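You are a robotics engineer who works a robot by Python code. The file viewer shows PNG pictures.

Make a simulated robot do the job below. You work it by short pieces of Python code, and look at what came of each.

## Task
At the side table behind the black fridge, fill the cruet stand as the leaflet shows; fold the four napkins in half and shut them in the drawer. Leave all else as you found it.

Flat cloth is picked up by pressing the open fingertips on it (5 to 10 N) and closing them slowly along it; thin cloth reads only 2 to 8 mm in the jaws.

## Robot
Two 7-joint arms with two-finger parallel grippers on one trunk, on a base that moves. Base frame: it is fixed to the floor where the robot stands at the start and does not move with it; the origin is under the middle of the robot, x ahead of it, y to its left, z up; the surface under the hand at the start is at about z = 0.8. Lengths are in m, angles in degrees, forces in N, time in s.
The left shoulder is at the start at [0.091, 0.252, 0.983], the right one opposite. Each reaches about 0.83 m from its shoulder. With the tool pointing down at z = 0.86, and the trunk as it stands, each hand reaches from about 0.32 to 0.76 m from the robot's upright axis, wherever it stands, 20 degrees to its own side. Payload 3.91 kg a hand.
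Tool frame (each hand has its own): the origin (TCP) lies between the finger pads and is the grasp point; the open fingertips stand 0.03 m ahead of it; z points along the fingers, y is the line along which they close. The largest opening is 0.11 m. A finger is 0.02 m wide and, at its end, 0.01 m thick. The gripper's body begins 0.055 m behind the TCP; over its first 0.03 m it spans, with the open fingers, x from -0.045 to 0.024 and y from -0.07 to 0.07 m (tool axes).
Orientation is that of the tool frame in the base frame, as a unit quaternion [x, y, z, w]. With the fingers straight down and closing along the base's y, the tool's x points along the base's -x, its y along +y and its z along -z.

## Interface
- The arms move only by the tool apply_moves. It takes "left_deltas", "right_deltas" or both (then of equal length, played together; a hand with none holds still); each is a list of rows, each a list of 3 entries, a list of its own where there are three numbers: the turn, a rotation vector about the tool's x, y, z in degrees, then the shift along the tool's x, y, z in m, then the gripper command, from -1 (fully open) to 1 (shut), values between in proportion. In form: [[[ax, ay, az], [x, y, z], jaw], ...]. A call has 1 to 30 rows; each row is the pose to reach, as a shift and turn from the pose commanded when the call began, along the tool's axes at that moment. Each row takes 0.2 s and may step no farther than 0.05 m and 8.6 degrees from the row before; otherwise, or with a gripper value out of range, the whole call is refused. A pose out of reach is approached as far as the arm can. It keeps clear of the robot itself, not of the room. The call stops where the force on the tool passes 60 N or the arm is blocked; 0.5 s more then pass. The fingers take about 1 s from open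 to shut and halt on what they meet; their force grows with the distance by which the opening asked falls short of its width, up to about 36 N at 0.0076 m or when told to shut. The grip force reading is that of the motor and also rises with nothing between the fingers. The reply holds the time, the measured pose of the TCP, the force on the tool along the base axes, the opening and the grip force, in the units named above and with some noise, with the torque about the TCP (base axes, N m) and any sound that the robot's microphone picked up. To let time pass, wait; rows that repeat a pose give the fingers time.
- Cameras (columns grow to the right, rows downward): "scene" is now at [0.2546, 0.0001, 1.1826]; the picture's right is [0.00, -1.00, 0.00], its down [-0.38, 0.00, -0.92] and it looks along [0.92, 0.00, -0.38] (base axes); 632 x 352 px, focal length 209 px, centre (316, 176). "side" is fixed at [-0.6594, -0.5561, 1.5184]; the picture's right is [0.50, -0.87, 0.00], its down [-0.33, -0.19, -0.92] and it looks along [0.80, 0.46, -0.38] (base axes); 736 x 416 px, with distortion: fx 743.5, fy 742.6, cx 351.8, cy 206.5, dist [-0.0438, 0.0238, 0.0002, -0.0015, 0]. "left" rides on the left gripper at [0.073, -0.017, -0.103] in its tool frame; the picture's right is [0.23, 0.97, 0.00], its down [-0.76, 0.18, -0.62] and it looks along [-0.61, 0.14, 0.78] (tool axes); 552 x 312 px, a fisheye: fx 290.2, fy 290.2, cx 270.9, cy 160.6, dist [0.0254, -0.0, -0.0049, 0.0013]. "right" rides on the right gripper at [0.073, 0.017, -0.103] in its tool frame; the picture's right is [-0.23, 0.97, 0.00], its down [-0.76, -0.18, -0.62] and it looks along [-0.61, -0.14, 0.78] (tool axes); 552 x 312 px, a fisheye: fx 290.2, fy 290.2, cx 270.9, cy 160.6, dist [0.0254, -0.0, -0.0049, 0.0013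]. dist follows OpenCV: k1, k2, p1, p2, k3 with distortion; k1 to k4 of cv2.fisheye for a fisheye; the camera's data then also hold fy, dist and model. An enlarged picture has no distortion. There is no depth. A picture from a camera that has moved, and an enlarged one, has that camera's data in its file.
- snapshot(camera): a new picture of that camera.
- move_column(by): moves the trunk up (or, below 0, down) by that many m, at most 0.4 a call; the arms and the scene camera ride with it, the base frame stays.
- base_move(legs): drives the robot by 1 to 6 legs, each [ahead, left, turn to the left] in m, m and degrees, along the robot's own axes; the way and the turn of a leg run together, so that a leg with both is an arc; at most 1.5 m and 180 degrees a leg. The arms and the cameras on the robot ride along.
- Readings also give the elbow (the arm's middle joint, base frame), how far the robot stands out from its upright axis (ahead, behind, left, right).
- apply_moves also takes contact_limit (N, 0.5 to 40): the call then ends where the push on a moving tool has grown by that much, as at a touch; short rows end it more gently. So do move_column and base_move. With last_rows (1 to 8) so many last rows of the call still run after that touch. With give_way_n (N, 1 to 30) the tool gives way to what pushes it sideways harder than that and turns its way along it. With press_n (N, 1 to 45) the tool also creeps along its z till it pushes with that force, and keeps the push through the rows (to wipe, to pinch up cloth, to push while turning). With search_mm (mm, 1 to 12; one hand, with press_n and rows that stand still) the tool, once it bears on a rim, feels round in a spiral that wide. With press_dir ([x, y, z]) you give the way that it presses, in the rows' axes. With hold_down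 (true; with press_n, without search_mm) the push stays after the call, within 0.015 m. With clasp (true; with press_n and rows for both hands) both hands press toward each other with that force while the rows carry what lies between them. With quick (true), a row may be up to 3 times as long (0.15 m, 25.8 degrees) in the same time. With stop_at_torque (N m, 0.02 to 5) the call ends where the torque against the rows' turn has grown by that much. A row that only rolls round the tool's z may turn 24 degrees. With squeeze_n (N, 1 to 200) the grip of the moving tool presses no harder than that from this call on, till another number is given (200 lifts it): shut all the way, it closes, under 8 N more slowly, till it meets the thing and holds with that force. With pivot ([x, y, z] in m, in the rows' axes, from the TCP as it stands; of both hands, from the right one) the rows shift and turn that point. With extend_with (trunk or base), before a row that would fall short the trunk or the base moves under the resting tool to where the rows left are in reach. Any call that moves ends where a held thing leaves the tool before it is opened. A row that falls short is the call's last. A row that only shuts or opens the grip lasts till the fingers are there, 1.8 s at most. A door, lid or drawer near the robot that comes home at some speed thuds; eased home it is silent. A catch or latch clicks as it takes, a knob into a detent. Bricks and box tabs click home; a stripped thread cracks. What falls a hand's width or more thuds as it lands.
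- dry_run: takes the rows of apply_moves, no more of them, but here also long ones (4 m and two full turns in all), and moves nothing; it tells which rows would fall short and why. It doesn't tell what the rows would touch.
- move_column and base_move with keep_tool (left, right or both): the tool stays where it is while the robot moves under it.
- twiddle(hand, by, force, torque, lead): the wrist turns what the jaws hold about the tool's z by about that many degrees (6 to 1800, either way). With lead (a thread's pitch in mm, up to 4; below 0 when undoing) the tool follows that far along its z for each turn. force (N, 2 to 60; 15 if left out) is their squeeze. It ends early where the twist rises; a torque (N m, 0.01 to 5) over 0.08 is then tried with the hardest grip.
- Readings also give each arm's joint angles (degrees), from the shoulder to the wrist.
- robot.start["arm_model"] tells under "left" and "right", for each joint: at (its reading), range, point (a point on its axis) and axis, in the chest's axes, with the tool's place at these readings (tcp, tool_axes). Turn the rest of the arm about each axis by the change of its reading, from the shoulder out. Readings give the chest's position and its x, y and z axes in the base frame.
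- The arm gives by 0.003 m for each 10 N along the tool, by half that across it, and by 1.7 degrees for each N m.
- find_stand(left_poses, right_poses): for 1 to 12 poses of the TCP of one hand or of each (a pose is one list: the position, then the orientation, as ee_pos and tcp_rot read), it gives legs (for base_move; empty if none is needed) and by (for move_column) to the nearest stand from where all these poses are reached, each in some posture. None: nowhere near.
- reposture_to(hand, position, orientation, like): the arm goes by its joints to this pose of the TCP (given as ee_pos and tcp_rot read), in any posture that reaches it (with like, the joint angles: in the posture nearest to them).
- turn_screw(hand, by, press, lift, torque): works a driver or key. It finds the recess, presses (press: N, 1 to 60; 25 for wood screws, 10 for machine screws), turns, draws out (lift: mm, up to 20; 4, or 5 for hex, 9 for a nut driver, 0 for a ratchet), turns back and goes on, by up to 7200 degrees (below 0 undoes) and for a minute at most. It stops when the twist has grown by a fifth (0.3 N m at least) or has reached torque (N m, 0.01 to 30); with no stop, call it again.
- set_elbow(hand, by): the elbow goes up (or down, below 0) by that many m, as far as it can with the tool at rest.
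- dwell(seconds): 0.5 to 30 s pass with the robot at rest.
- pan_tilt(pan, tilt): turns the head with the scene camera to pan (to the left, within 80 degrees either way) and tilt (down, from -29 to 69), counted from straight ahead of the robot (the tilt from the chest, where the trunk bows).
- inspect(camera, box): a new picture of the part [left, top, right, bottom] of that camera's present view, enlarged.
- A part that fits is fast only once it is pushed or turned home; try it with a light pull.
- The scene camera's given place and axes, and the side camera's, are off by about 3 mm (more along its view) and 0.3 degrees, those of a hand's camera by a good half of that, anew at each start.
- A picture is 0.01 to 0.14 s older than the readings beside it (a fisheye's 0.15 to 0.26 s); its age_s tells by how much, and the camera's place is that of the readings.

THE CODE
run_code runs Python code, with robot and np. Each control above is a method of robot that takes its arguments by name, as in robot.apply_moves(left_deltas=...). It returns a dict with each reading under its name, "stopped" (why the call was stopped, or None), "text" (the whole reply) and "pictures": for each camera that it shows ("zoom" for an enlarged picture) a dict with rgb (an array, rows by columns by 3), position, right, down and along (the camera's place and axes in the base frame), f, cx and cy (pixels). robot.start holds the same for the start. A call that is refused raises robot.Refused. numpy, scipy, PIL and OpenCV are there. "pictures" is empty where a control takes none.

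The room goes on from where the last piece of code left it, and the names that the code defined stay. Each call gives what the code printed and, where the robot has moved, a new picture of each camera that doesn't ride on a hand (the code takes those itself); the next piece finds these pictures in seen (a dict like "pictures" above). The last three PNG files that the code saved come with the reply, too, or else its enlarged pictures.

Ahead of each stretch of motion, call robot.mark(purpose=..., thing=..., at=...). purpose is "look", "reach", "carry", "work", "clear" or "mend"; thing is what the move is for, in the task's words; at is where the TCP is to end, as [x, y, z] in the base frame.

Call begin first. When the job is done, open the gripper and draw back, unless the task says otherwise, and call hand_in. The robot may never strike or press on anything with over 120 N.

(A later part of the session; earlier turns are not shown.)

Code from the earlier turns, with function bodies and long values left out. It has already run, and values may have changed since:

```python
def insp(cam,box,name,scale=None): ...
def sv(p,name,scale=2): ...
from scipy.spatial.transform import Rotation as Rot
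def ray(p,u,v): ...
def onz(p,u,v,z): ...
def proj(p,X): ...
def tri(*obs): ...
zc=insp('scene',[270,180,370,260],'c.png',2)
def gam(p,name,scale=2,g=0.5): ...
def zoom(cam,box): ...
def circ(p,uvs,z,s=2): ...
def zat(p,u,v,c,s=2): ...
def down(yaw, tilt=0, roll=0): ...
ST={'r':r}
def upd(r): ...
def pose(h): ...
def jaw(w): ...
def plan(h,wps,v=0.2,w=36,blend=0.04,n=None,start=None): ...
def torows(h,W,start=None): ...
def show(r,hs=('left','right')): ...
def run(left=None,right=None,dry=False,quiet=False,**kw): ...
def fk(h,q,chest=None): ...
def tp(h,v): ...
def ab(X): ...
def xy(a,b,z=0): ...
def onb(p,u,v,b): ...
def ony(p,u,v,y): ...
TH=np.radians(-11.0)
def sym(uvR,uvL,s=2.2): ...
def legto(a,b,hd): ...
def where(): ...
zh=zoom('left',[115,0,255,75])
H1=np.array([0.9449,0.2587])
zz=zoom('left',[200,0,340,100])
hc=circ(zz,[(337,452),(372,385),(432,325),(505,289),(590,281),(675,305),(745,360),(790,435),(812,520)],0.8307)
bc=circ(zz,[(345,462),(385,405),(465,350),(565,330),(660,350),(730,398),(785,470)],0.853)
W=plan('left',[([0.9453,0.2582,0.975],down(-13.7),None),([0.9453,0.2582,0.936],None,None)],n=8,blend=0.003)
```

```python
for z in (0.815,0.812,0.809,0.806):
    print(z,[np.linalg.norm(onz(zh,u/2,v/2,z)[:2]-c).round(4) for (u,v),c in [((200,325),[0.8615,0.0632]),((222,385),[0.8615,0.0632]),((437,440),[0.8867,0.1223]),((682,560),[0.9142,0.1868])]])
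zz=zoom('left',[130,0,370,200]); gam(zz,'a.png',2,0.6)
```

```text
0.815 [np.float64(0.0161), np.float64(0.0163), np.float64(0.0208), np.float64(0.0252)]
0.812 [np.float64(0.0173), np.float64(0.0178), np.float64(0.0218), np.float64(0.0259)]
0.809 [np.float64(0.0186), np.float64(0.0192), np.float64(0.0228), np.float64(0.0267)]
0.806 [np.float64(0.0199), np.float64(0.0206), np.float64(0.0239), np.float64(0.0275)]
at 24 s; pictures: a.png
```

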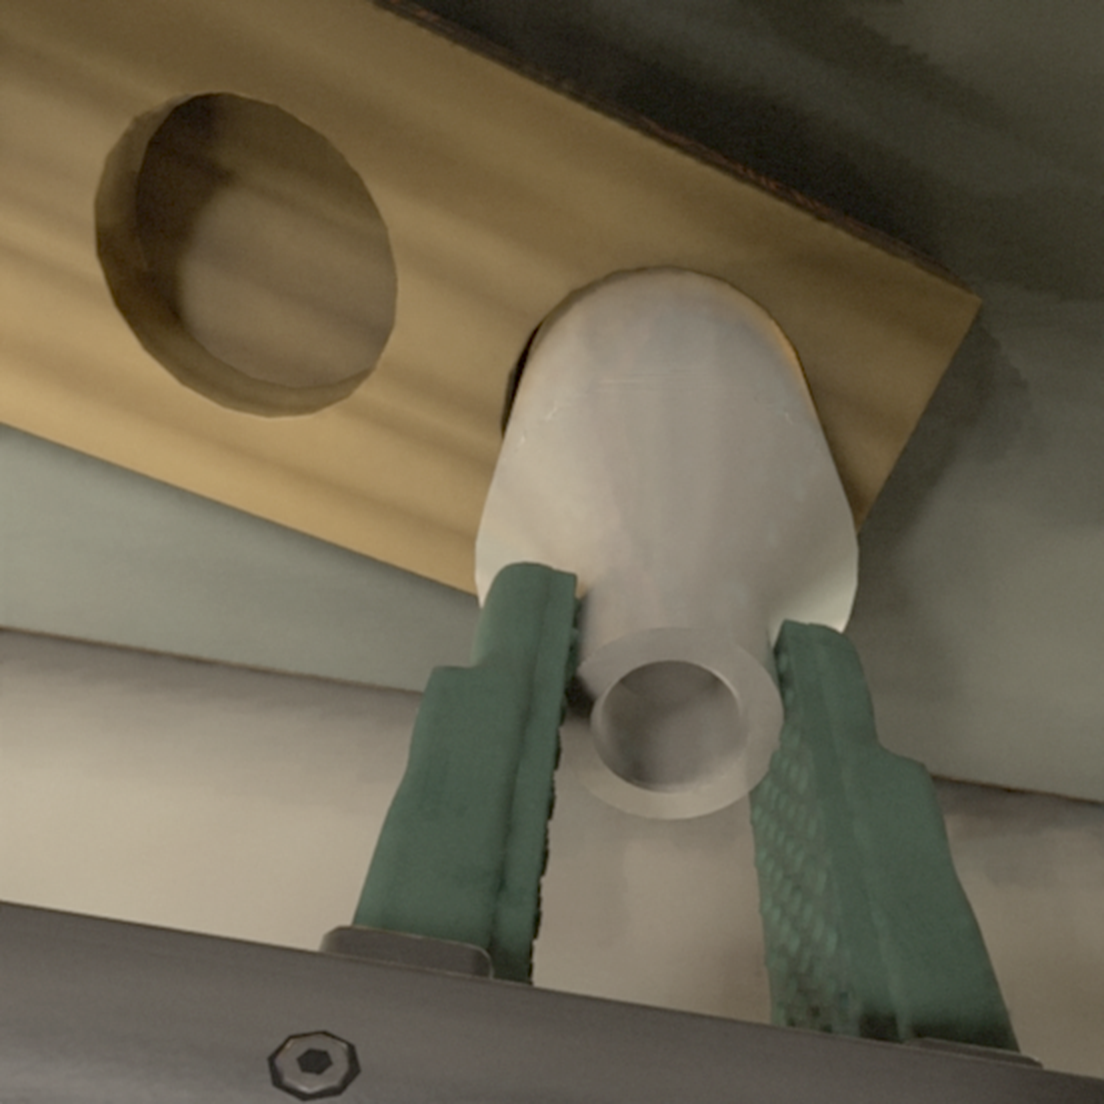

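```python
D4=seen['side']
print('machine edge',onb(D4,75,62,0.735),onb(D4,100,232,0.735),onb(D4,65,0,0.735))
def rf(x,y,z):
    X,Y,h=ST['r']['robot x, y, heading']; return Rot.from_euler('z',h,degrees=True).apply([x,y,z])+[X,Y,0]
p,Rr=pose('left')
robot.mark(purpose="clear",thing="white bottle",at=list(rf(0.575,0.1,1.15)))
r=run(left=[(p,Rr,jaw(0.05))],quiet=True)
W=plan('left',[(p+[0,0,0.09],None,None),(rf(0.575,0.1,1.15),None,None)],v=0.2)
r=run(left=W); where()
zz=zoom('left',[150,0,400,150]); gam(zz,'a.png',2,0.6)
```

```text
machine edge [0.2208 0.735  1.2147] [0.2233 0.735  0.8345] [0.2177 0.735  1.3379]
t=27.2 stopped=None base=[0.3083, 0.1639, -13.7]
 left: p=[0.8886, 0.1244, 1.1489] yaw=-13.7 z=[-0.001  0.006 -1.   ] F=[0.0, 0.1, 0.0] T=[-0.01, 0.01, 0.0] open=0.0498 g=0.2 elbow=[0.719, 0.3771, 1.2938] q=[112.2, 14.1, -88.4, 61.4, 96.3, -98.2, 48.0]
  >> left joints allow a turn about the tool's z of: [220.0, -120.0]
axis [0.2714 0.2197] hd -2.7 chest [0.2742 0.2204 1.2431] out [0.63, 0.28, 0.37, 0.53]
  left tcp [0.8485 0.2917 1.1489] sh [0.3059 0.4711 1.2387] el [0.6335 0.5071 1.2938] wr [0.8492 0.2911 1.3386]
  right tcp [0.6222 0.0329 1.2009] sh [ 0.2814 -0.0323  1.2387] el [ 0.5221 -0.2501  1.3182] wr [0.6223 0.0327 1.3908]
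at 27 s; pictures: scene, side, a.png
```

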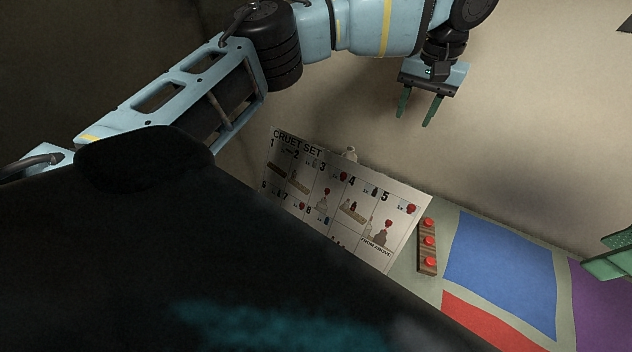

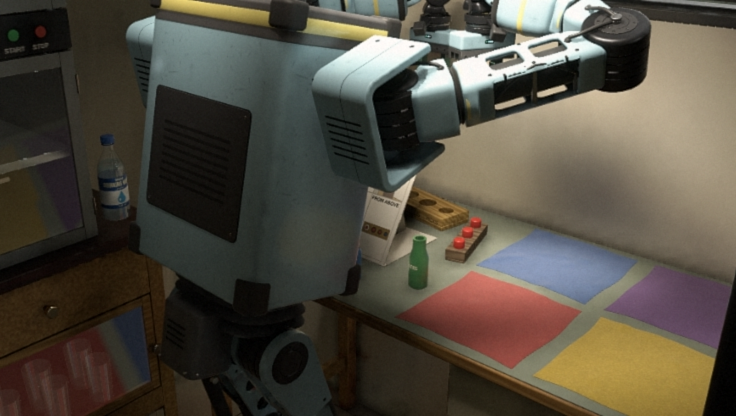

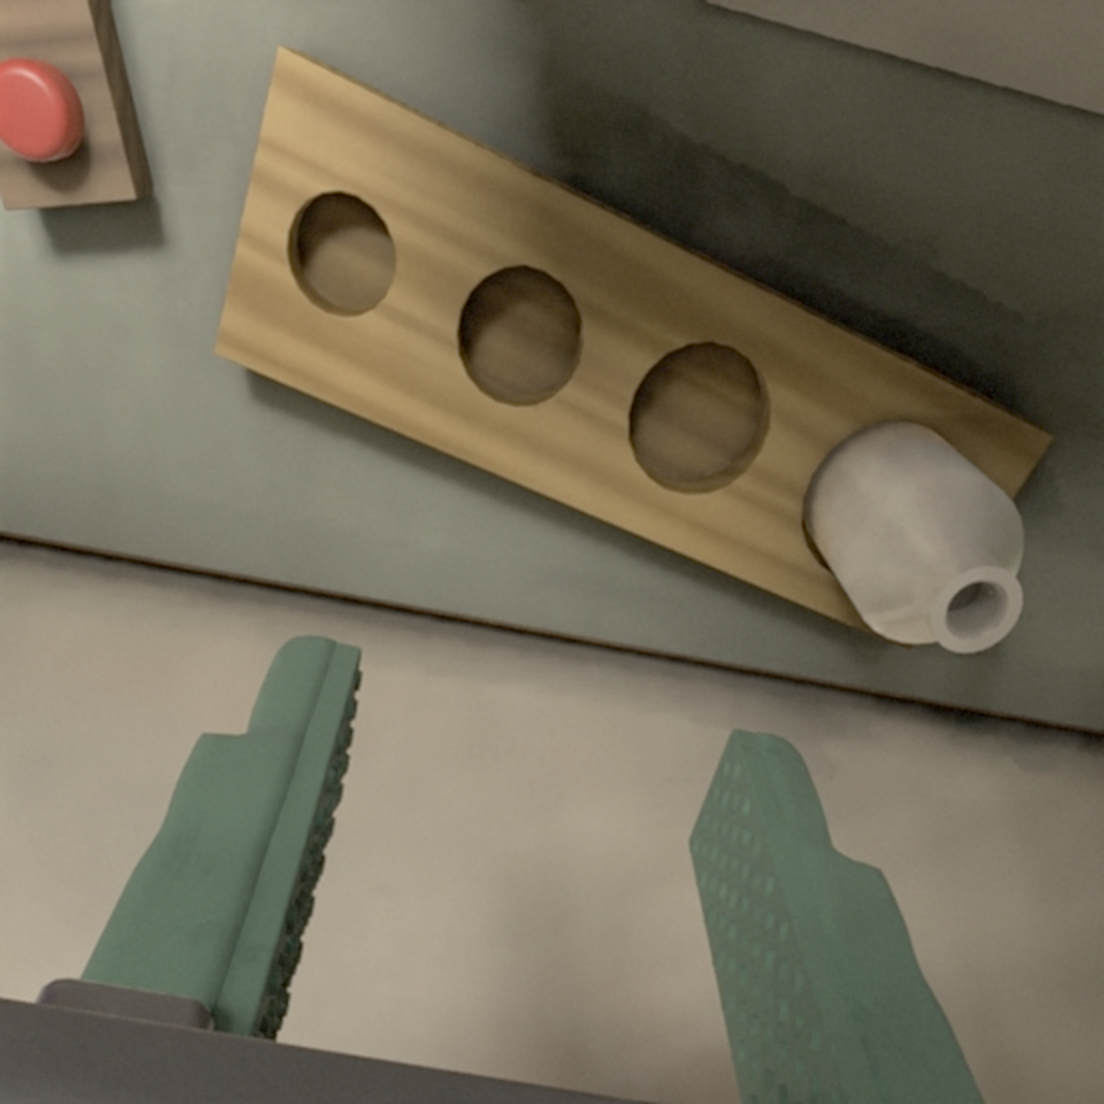

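```python
zstand=zz
for Hh in [[(288,245),(335,191),(396,258),(348,315)],[(458,332),(522,265),(581,330),(518,405)],[(628,420),(708,342),(770,405),(690,492)]]: print(circ(zz,Hh,0.8307))
for z in (0.934,0.937,0.94): print(z,circ(zz,[(931,615),(985,567),(1022,603),(968,653)],z))
def dt(y,tilt=0,roll=0): return down(y+np.degrees(TH),tilt,roll)
s1=np.array([0.7051,-0.0335])
W=plan('right',[(xy(0.67,0.07,1.05),dt(22),None),(xy(0.697,0.105,0.93),dt(0),None),([s1[0],s1[1],0.895],dt(0),jaw(0.05))],v=0.2)
run(right=W,dry=True)
robot.mark(purpose="reach",thing="first stopper",at=[s1[0],s1[1],0.858])
r=run(right=W); where()
zr=zoom('right',[190,20,350,180]); gam(zr,'a.png',2,0.7)
```

```text
(array([0.8619, 0.0635]), np.float64(0.0177), 0.0001)
(array([0.887 , 0.1221]), np.float64(0.0215), 0.0001)
(array([0.9143, 0.1867]), np.float64(0.0255), 0.0002)
0.934 (array([0.9453, 0.2609]), np.float64(0.0136), 0.0)
0.937 (array([0.944 , 0.2597]), np.float64(0.0135), 0.0)
0.94 (array([0.9428, 0.2584]), np.float64(0.0133), 0.0)
every row is in reach
t=30.3 stopped=None base=[0.3083, 0.1639, -13.7]
 right: p=[0.7049, -0.0336, 0.895] yaw=-11.1 z=[-0.004 -0.002 -1.   ] F=[-0.2, 0.1, 0.1] T=[-0.02, -0.02, 0.0] open=0.051 g=0.1 elbow=[0.536, -0.276, 1.171] q=[91.3, 26.5, -101.8, 98.2, -102.7, 75.2, -108.2]
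  >> right joints allow a turn about the tool's z of: [300.0, -60.0]
axis [0.2714 0.2197] hd -2.7 chest [0.2742 0.2204 1.2431] out [0.63, 0.28, 0.37, 0.44]
  left tcp [0.8485 0.2918 1.1489] sh [0.306  0.4711 1.2387] el [0.6336 0.5071 1.2938] wr [0.8492 0.2911 1.3387]
  right tcp [0.6984 0.1015 0.895 ] sh [ 0.2814 -0.0323  1.2387] el [ 0.5786 -0.1692  1.171 ] wr [0.6991 0.1018 1.0851]
at 30 s; pictures: scene, side, a.png
```

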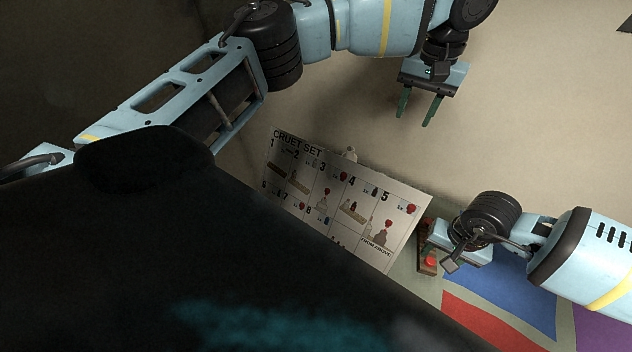

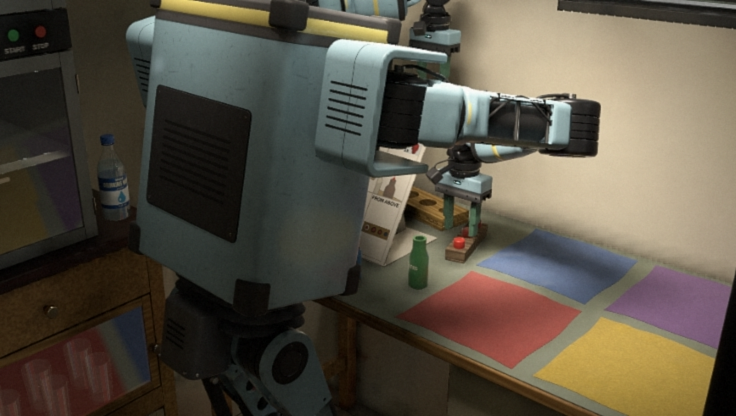

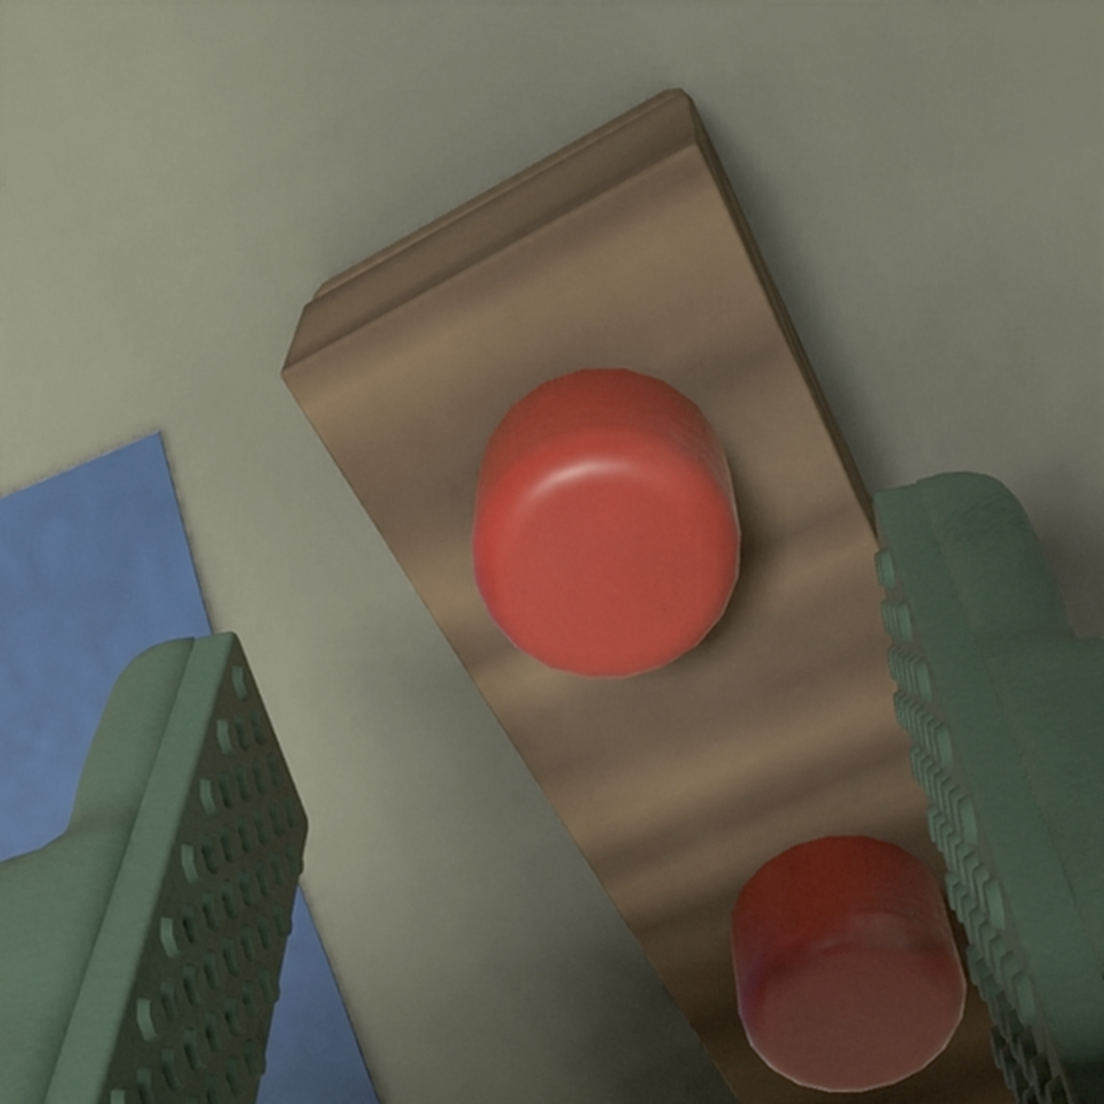

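```python
for z in (0.822,0.825,0.828): print('base',z,circ(zr,[(490,445),(515,405),(560,376),(610,368),(660,380),(705,415),(722,450)],z),circ(zr,[(738,895),(770,858),(820,838),(870,836),(920,860)],z))
for z in (0.837,0.840,0.843): print('top',z,circ(zr,[(473,545),(490,615),(545,662),(610,677),(680,655),(725,605),(740,545)],z),circ(zr,[(738,990),(770,1060),(850,1092),(930,1060),(965,985)],z))
print('rack',[ (z,onz(zr,282/2,374/2,z),onz(zr,697/2,145/2,z)) for z in (0.822,0.825)], onz(zr,160/2,432/2,0.8005))
print(tri((zr,282/2,374/2),(zc,795/2,541/2)),tri((zr,697/2,145/2),(zc,641/2,543/2)))
p,Rr=pose('right')
for uv in ((233,632),(875,495),(307,828)): print(Rr.inv().apply(onz(zr,uv[0]/2,uv[1]/2,p[2]-0.03)-p))
```

```text
base 0.822 (array([ 0.7078, -0.0312]), np.float64(0.0126), 0.0001) (array([ 0.7707, -0.0275]), np.float64(0.0131), 0.0001)
base 0.825 (array([ 0.7066, -0.0307]), np.float64(0.0124), 0.0001) (array([ 0.7684, -0.0271]), np.float64(0.0128), 0.0001)
base 0.828 (array([ 0.7054, -0.0303]), np.float64(0.0122), 0.0001) (array([ 0.7662, -0.0267]), np.float64(0.0126), 0.0001)
top 0.837 (array([ 0.7083, -0.0315]), np.float64(0.0129), 0.0001) (array([ 0.7713, -0.0276]), np.float64(0.0131), 0.0008)
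top 0.84 (array([ 0.707, -0.031]), np.float64(0.0127), 0.0001) (array([ 0.7688, -0.0272]), np.float64(0.0129), 0.0008)
top 0.843 (array([ 0.7056, -0.0305]), np.float64(0.0124), 0.0001) (array([ 0.7663, -0.0267]), np.float64(0.0127), 0.0008)
rack [(0.822, array([ 0.6837, -0.0556,  0.822 ]), array([ 0.6808, -0.0103,  0.822 ])), (0.825, array([ 0.6829, -0.0547,  0.825 ]), array([ 0.6801, -0.0102,  0.825 ]))] [ 0.6895 -0.0778  0.8005]
(array([ 0.6838, -0.0565,  0.8225]), [0.001, 0.001]) (array([ 0.68  , -0.0114,  0.8254]), [0.0012, 0.0012])
[ 0.0106 -0.0263  0.0301]
[0.0105 0.0267 0.03  ]
[-0.0093 -0.0264  0.03  ]
at 30 s; pictures: none, as the robot has not moved
```

```python
W=plan('right',[([0.7073,-0.0311,0.875],dt(0),jaw(0.044)),([0.7073,-0.0311,0.8585],dt(0),jaw(0.038))],v=0.09,blend=0.01)
W+=[(W[-1][0],W[-1][1],1.0)]
r=run(right=W)
zg=zoom('right',[190,50,350,210]); gam(zg,'a.png',2,0.7)
robot.mark(purpose="carry",thing="first stopper",at=[0.945,0.259,0.97])
p,Rr=pose('right')
r=run(right=plan('right',[(p+[0,0,0.035],None,None)],n=4))
zg2=zoom('right',[190,50,350,210]); gam(zg2,'b.png',2,0.7)
zsd=zoom('side',[420,180,520,270]); gam(zsd,'c.png',1.5,0.7)
```

```text
t=32.1 stopped=None base=[0.3083, 0.1639, -13.7]
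 right: p=[0.7076, -0.0315, 0.8584] yaw=-10.8 z=[ 0.     0.002 -1.   ] F=[0.3, -0.3, 0.7] T=[0.03, 0.02, 0.0] open=0.023 g=36.8 elbow=[0.5371, -0.267, 1.1509] q=[87.8, 24.7, -103.3, 94.1, -105.6, 72.0, -109.5]
  >> right joints allow a turn about the tool's z of: [320.0, -60.0]
t=33.3 stopped=None base=[0.3083, 0.1639, -13.7]
 right: p=[0.7071, -0.0308, 0.8937] yaw=-10.8 z=[ 0.  0. -1.] F=[-0.2, -0.1, -0.5] T=[0.01, -0.03, -0.02] open=0.023 g=36.1 elbow=[0.537, -0.2741, 1.169] q=[90.9, 26.0, -101.5, 97.6, -103.1, 75.1, -108.6]
  >> right joints allow a turn about the tool's z of: [310.0, -60.0]
at 33 s; pictures: scene, side, a.png, b.png, c.png
```

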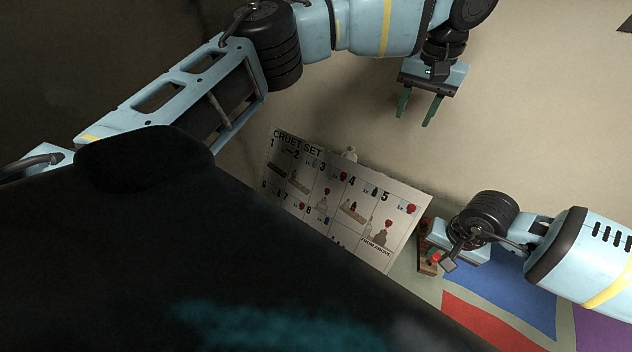

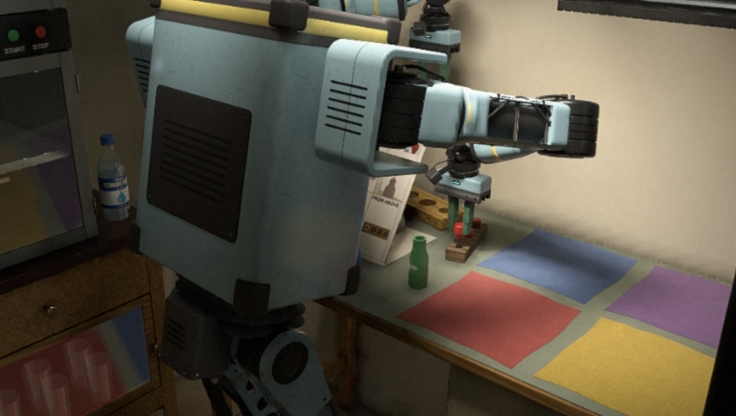

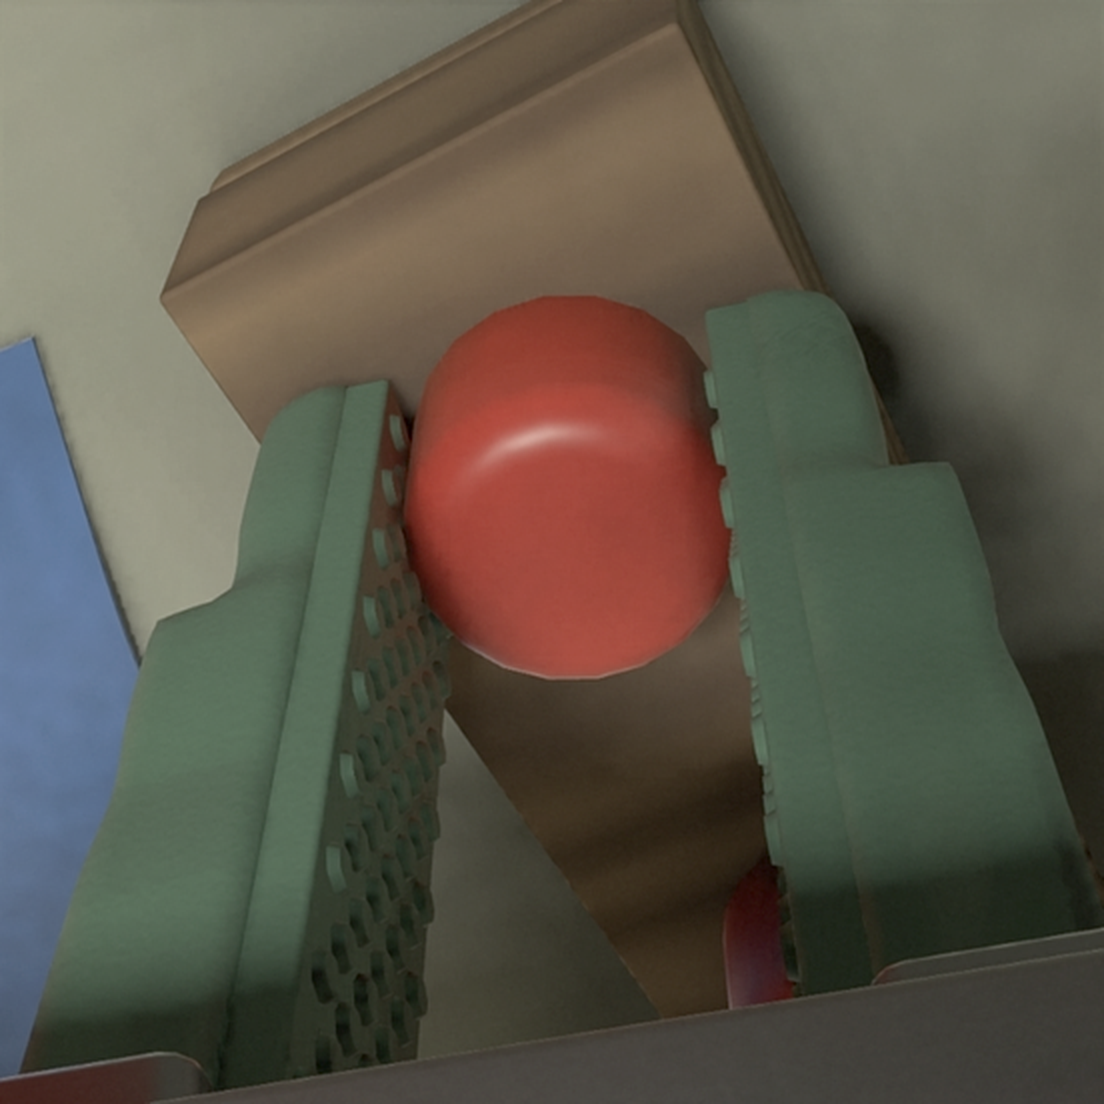

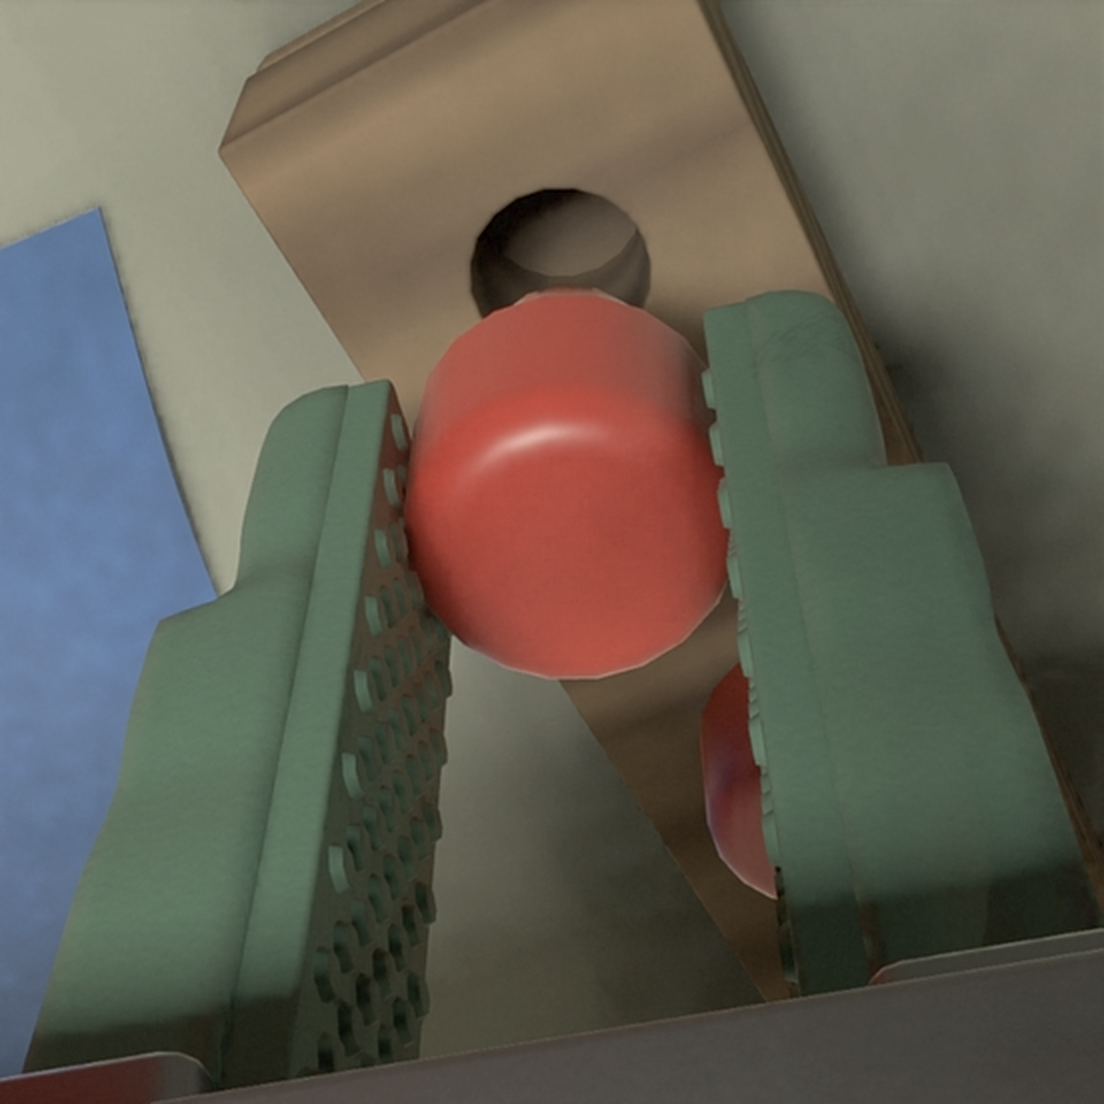

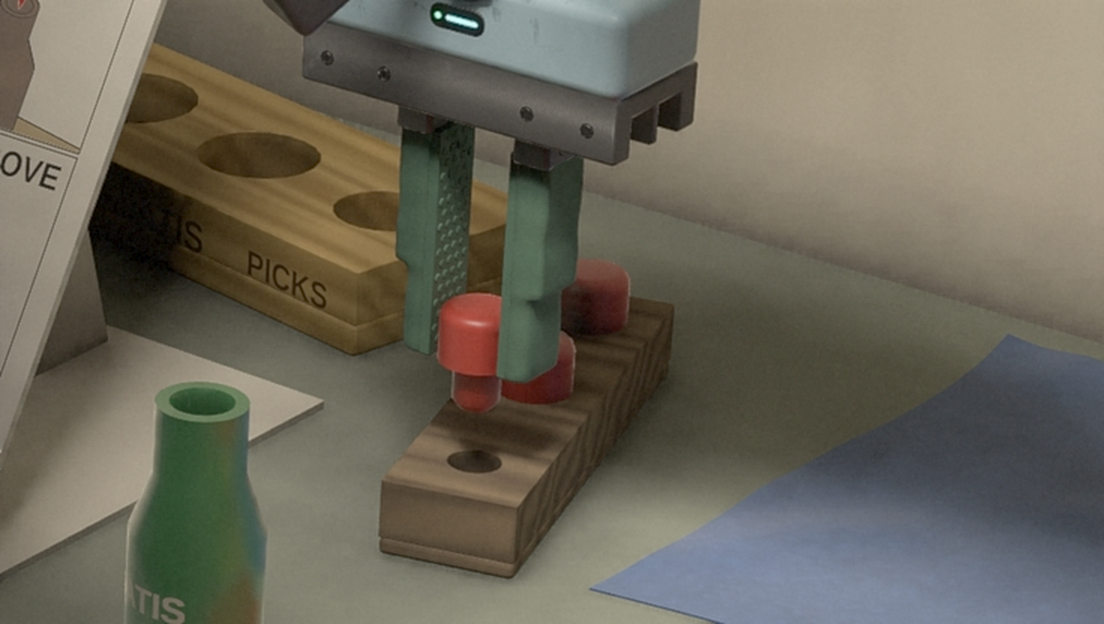

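```python
p,Rr=pose('right')
print('held',circ(zg2,[(425,440),(465,335),(520,303),(610,300),(675,335),(705,380)],p[2]-0.0339),circ(zg2,[(405,520),(440,620),(530,675),(600,677),(690,635),(725,580)],p[2]-0.0184),p)
print('rack hole',circ(zg2,[(471,265),(495,210),(560,187),(625,210),(650,265)],0.8245))
for uv in ((452,385),(501,385),(477,411),(440,365)): 
    o,d=ray(zsd,uv[0]/1.5,uv[1]/1.5); t=((p[:2]-o[:2])@d[:2])/(d[:2]@d[:2]); print(o+t*d-p)
W=plan('right',[(xy(0.73,0.08,0.98),dt(-4),None),(rf(0.54,-0.15,1.165),dt(-14),None)],v=0.2)
run(right=W,dry=True)
r=run(right=W)
r=upd(robot.base_move(legs=[legto(0.255,0.295,27)])); show(r); where()
R2=robot.snapshot(camera='right')['pictures']['right']; gam(R2,'a.png',2.4,0.7)
```

```text
held (array([ 0.7061, -0.0307]), np.float64(0.0119), 0.0) (array([ 0.7074, -0.0313]), np.float64(0.0126), 0.0002) [ 0.7071 -0.0308  0.8937]
rack hole (array([ 0.7073, -0.032 ]), np.float64(0.0088), 0.0002)
[-0.0021  0.0054 -0.0434]
[ 0.0033 -0.0086 -0.0423]
[ 0.0008 -0.0022 -0.0517]
[-0.0036  0.0091 -0.0369]
every row is in reach
t=35.7 stopped=None base=[0.3083, 0.1639, -13.7]
 right: p=[0.7965, -0.1102, 1.166] yaw=-25.1 z=[ 0.006 -0.001 -1.   ] F=[-0.2, 0.2, -0.5] T=[-0.02, -0.02, -0.01] open=0.023 g=36.7 elbow=[0.539, -0.273, 1.3019] q=[114.0, 25.9, -87.7, 76.8, -81.9, 99.1, -116.9]
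  >> right joints allow a turn about the tool's z of: [290.0, -50.0]
t=38.0 stopped=None base=[0.3057, 0.2383, 16.2]
 left: p=[0.829, 0.4969, 1.1486] yaw=16.3 z=[-0.006  0.001 -1.   ] F=[-0.2, 0.2, 0.1] T=[-0.02, -0.03, 0.0] open=0.0498 g=0.1 elbow=[0.556, 0.6301, 1.2941] q=[112.1, 14.0, -88.4, 61.3, 96.2, -98.1, 47.9]
 right: p=[0.8669, 0.2474, 1.1653] yaw=4.9 z=[ 0.008  0.002 -1.   ] F=[0.0, -0.1, -0.1] T=[0.02, 0.01, 0.0] open=0.023 g=36.1 elbow=[0.7252, -0.0231, 1.3018] q=[113.9, 25.9, -87.7, 76.9, -81.9, 99.0, -116.9]
axis [0.2546 0.2923] hd 27.2 chest [0.2571 0.2971 1.2433] out [0.63, 0.28, 0.37, 0.44]
  left tcp [0.719  0.646  1.1486] sh [0.1593 0.5301 1.2388] el [0.4253 0.7247 1.294 ] wr [0.7201 0.6454 1.339 ]
  right tcp [0.8038 0.4083 1.1653] sh [0.3897 0.0819 1.2391] el [0.7162 0.1167 1.3014] wr [0.8025 0.4082 1.3552]
at 38 s; pictures: scene, side, a.png
```

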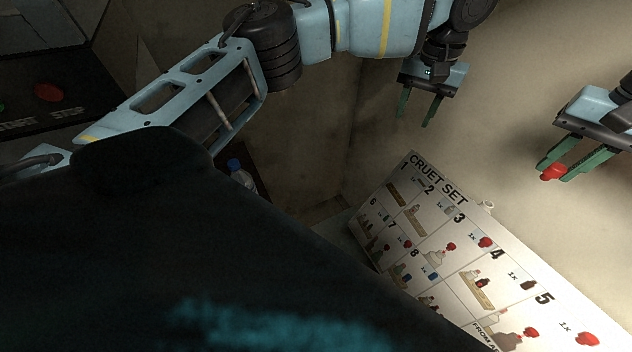

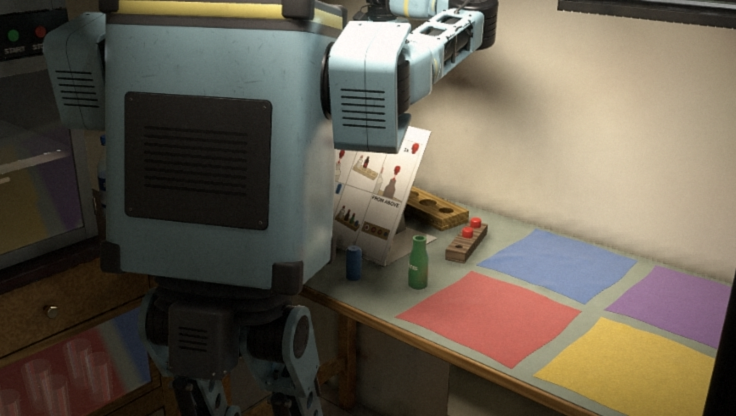

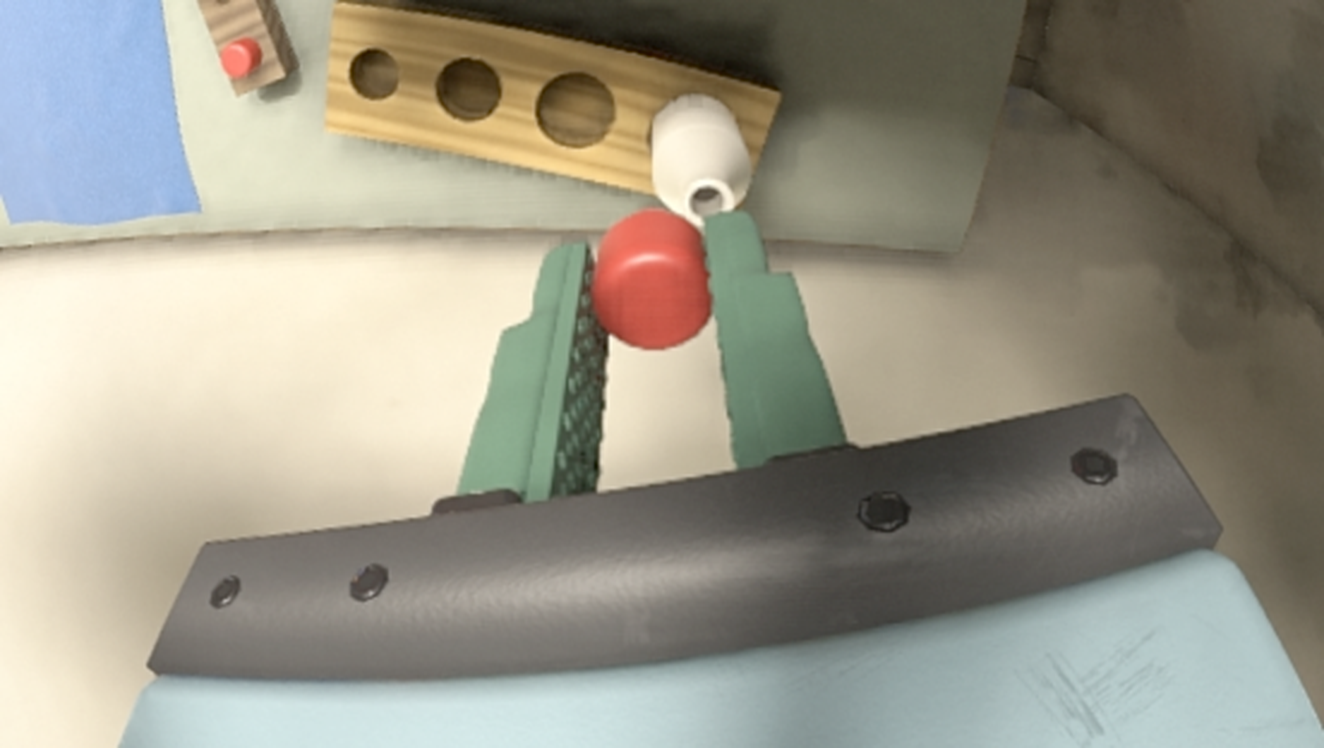

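```python
zA=zoom('right',[125,0,335,100]); gam(zA,'a.png',2,0.9)
n1=onz(R2,706/2.4,200/2.4,0.936); print(n1)
W=plan('right',[([0.925,0.257,1.08],dt(16),None),([0.9448,0.2595,1.008],dt(16),None)],v=0.17)
run(right=W,dry=True)
r=run(right=W); where()
zB=zoom('right',[215,35,335,155]); gam(zB,'b.png',2,0.9)
```

```text
[0.9396 0.2657 0.936 ]
every row is in reach
t=39.9 stopped=None base=[0.3057, 0.2383, 16.2]
 right: p=[0.9444, 0.2588, 1.0076] yaw=4.8 z=[ 0.002  0.002 -1.   ] F=[-0.3, 0.1, -0.3] T=[-0.01, -0.03, 0.0] open=0.023 g=35.4 elbow=[0.7299, 0.0371, 1.221] q=[99.6, 15.9, -92.4, 51.2, -90.2, 85.6, -133.2]
  >> right joints allow a turn about the tool's z of: [300.0, -30.0]
axis [0.2546 0.2923] hd 27.2 chest [0.2573 0.2967 1.2433] out [0.67, 0.28, 0.37, 0.38]
  left tcp [0.7191 0.6456 1.1488] sh [0.1594 0.5297 1.2389] el [0.4254 0.7242 1.2941] wr [0.7202 0.645  1.339 ]
  right tcp [0.8777 0.4342 1.0076] sh [0.3899 0.0815 1.2389] el [0.71   0.1759 1.2203] wr [0.8775 0.4341 1.197 ]
at 40 s; pictures: scene, side, a.png, b.png
```

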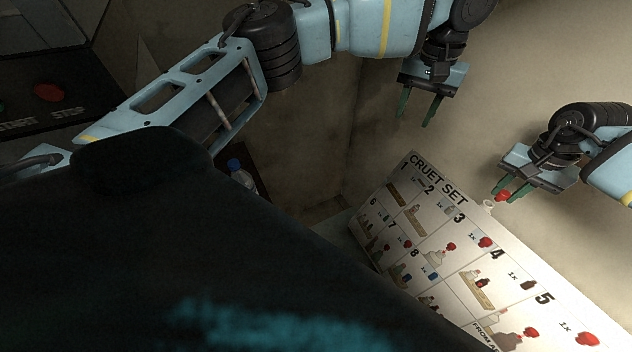

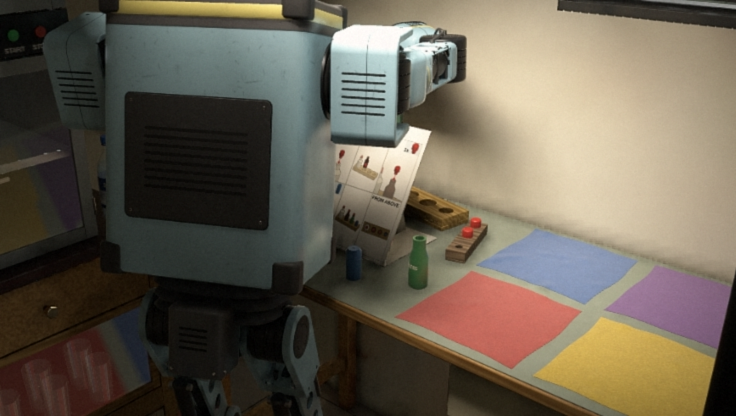

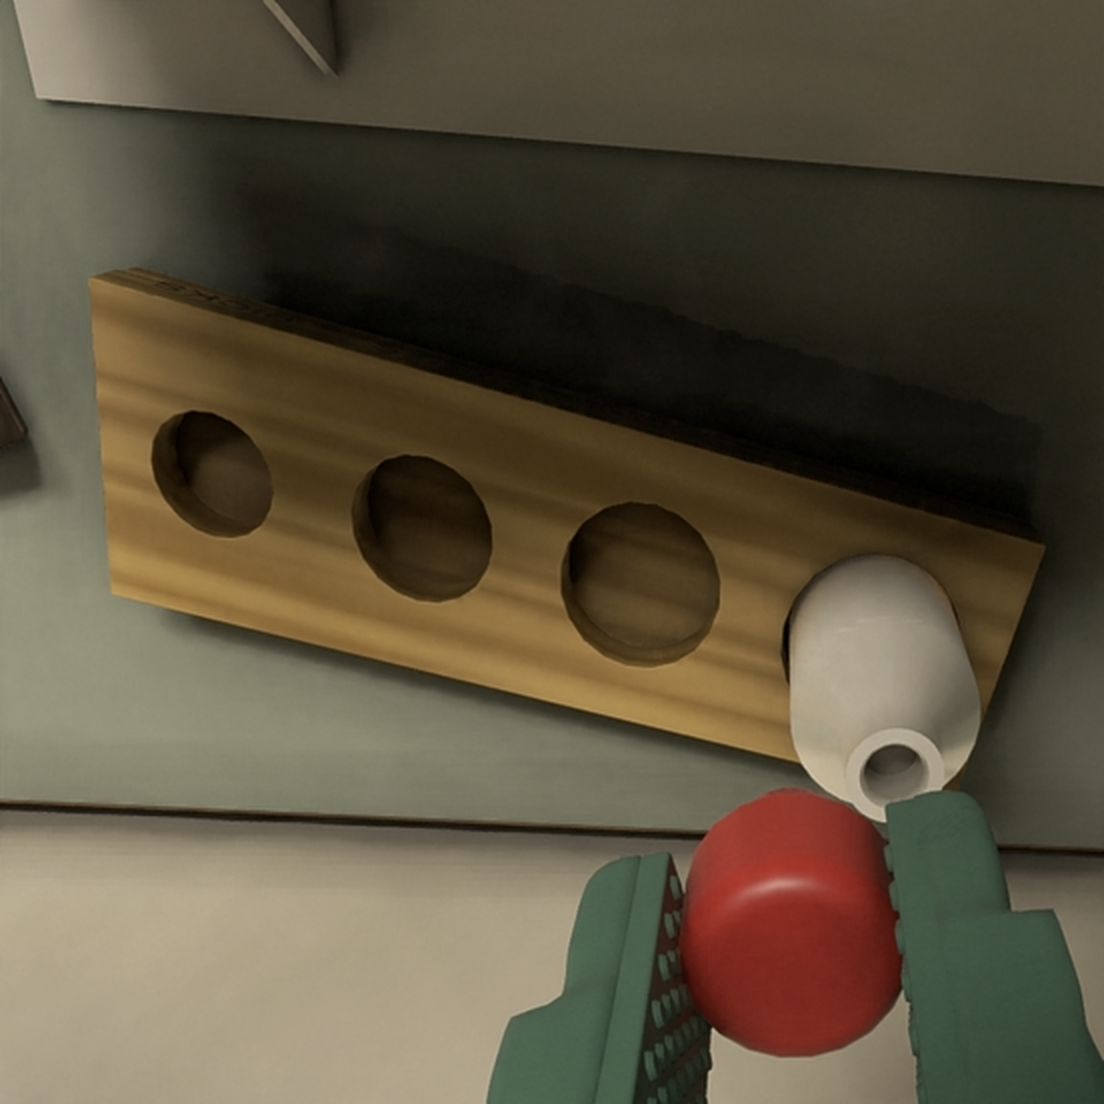

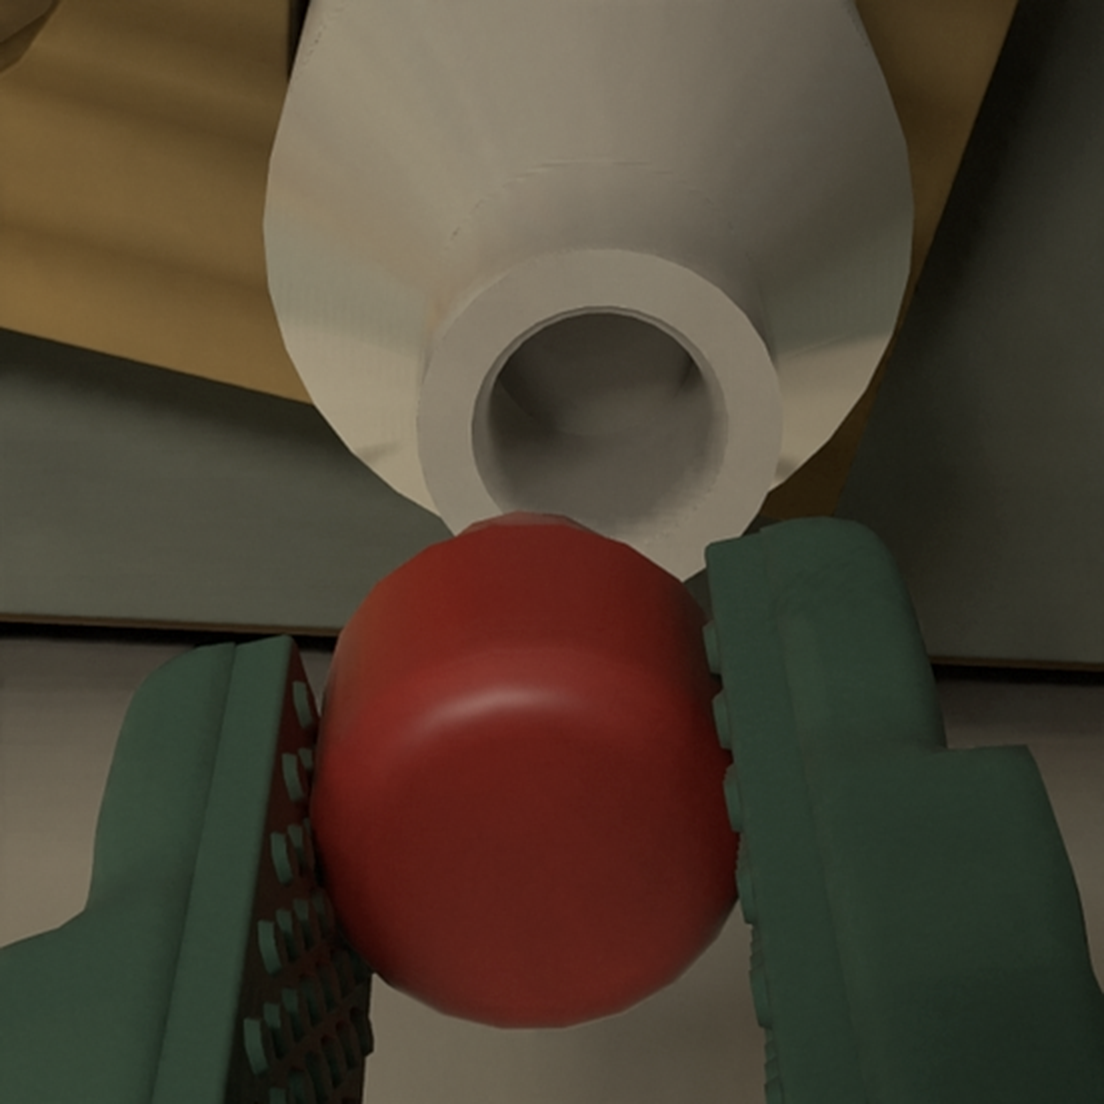

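```python
oB=[(417,425),(445,320),(520,265),(600,248),(690,272),(760,340),(781,425),(760,515)]
iB=[(472,430),(500,355),(595,306),(680,332),(729,420),(490,497)]
oA=[(846,772),(895,728),(944,775),(878,820)]
for z in (0.930,0.933,0.936,0.939): print(z,circ(zB,oB,z),circ(zB,iB,z),circ(zA,oA,z))
HA=[[(151,458),(200,411),(273,485),(225,536)],[(352,512),(410,455),(493,535),(437,602)],[(561,580),(637,502),(720,585),(642,666)]]
for Hh in HA: print(circ(zA,Hh,0.8307))
p,Rr=pose('right'); print(p,tp('right',[0,0,0.034]),tp('right',[0,0,0.05]))
print('held',circ(zB,[(335,650),(385,578),(450,540),(620,542),(680,580)],p[2]-0.0339),circ(zB,[(310,810),(345,940),(440,1012),(550,1027),(650,990),(735,900)],p[2]-0.0184))
```

```text
0.93 (array([0.9444, 0.2645]), np.float64(0.0142), 0.0004) (array([0.9444, 0.2647]), np.float64(0.0098), 0.0) (array([0.9442, 0.267 ]), np.float64(0.0138), 0.0001)
0.933 (array([0.9432, 0.2646]), np.float64(0.0139), 0.0004) (array([0.9431, 0.2648]), np.float64(0.0097), 0.0) (array([0.9429, 0.2669]), np.float64(0.0137), 0.0001)
0.936 (array([0.9419, 0.2646]), np.float64(0.0137), 0.0004) (array([0.9419, 0.2649]), np.float64(0.0095), 0.0) (array([0.9415, 0.2668]), np.float64(0.0135), 0.0001)
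0.939 (array([0.9407, 0.2647]), np.float64(0.0135), 0.0003) (array([0.9407, 0.2649]), np.float64(0.0094), 0.0) (array([0.9401, 0.2667]), np.float64(0.0134), 0.0001)
(array([0.8594, 0.0683]), np.float64(0.0181), 0.0003)
(array([0.8845, 0.128 ]), np.float64(0.0221), 0.0001)
(array([0.9115, 0.1932]), np.float64(0.026), 0.0001)
[0.9444 0.2588 1.0076] [0.9445 0.2589 0.9736] [0.9445 0.2589 0.9576]
held (array([0.9442, 0.2591]), np.float64(0.013), 0.0) (array([0.944 , 0.2588]), np.float64(0.0127), 0.0002)
at 40 s; pictures: none, as the robot has not moved
```

```python
robot.mark(purpose="work",thing="first stopper into the white bottle",at=[0.9424,0.2647,0.969])
r=run(right=plan('right',[([0.9424,0.2647,0.995],dt(16),None)],n=3))
r=run(right=plan('right',[([0.9424,0.2647,0.9655],dt(16),None)],n=8),contact_limit=5); where()
zC=zoom('right',[215,50,335,170]); gam(zC,'b.png',2,0.8)
```

```text
t=40.8 stopped=None base=[0.3057, 0.2383, 16.2]
 right: p=[0.9425, 0.2651, 0.9955] yaw=5.2 z=[-0.004 -0.002 -1.   ] F=[-0.4, 0.0, -0.1] T=[0.0, -0.04, 0.0] open=0.023 g=35.7 elbow=[0.729, 0.044, 1.2149] q=[98.6, 14.6, -92.7, 49.8, -90.5, 84.8, -133.6]
  >> right joints allow a turn about the tool's z of: [300.0, -30.0]
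t=42.6 stopped=stopped in row 7 (right hand): the force on the tool changed by as much as was asked; the commanded pose now lies on the row's line, as far along as the tool got base=[0.3057, 0.2383, 16.2]
 right: p=[0.9427, 0.2647, 0.9779] yaw=5.2 z=[-0.002 -0.002 -1.   ] F=[0.0, 0.0, -1.7] T=[0.03, 0.0, 0.0] open=0.023 g=35.6 elbow=[0.7281, 0.0471, 1.2049] q=[97.1, 14.1, -93.1, 48.7, -91.1, 83.3, -134.0]
  >> right joints allow a turn about the tool's z of: [300.0, -30.0]
  >> stopped in row 7 (right hand): the force on the tool changed by as much as was asked; the commanded pose now lies on the row's line, as far along as the tool got
axis [0.2546 0.2923] hd 27.2 chest [0.2573 0.2962 1.2435] out [0.67, 0.28, 0.37, 0.37]
  left tcp [0.7191 0.6455 1.1489] sh [0.1594 0.5293 1.2391] el [0.4254 0.7238 1.2942] wr [0.7202 0.6446 1.339 ]
  right tcp [0.8749 0.4397 0.9779] sh [0.3899 0.0811 1.2391] el [0.7058 0.185  1.2056] wr [0.8752 0.4403 1.1682]
at 43 s; pictures: scene, side, b.png
```

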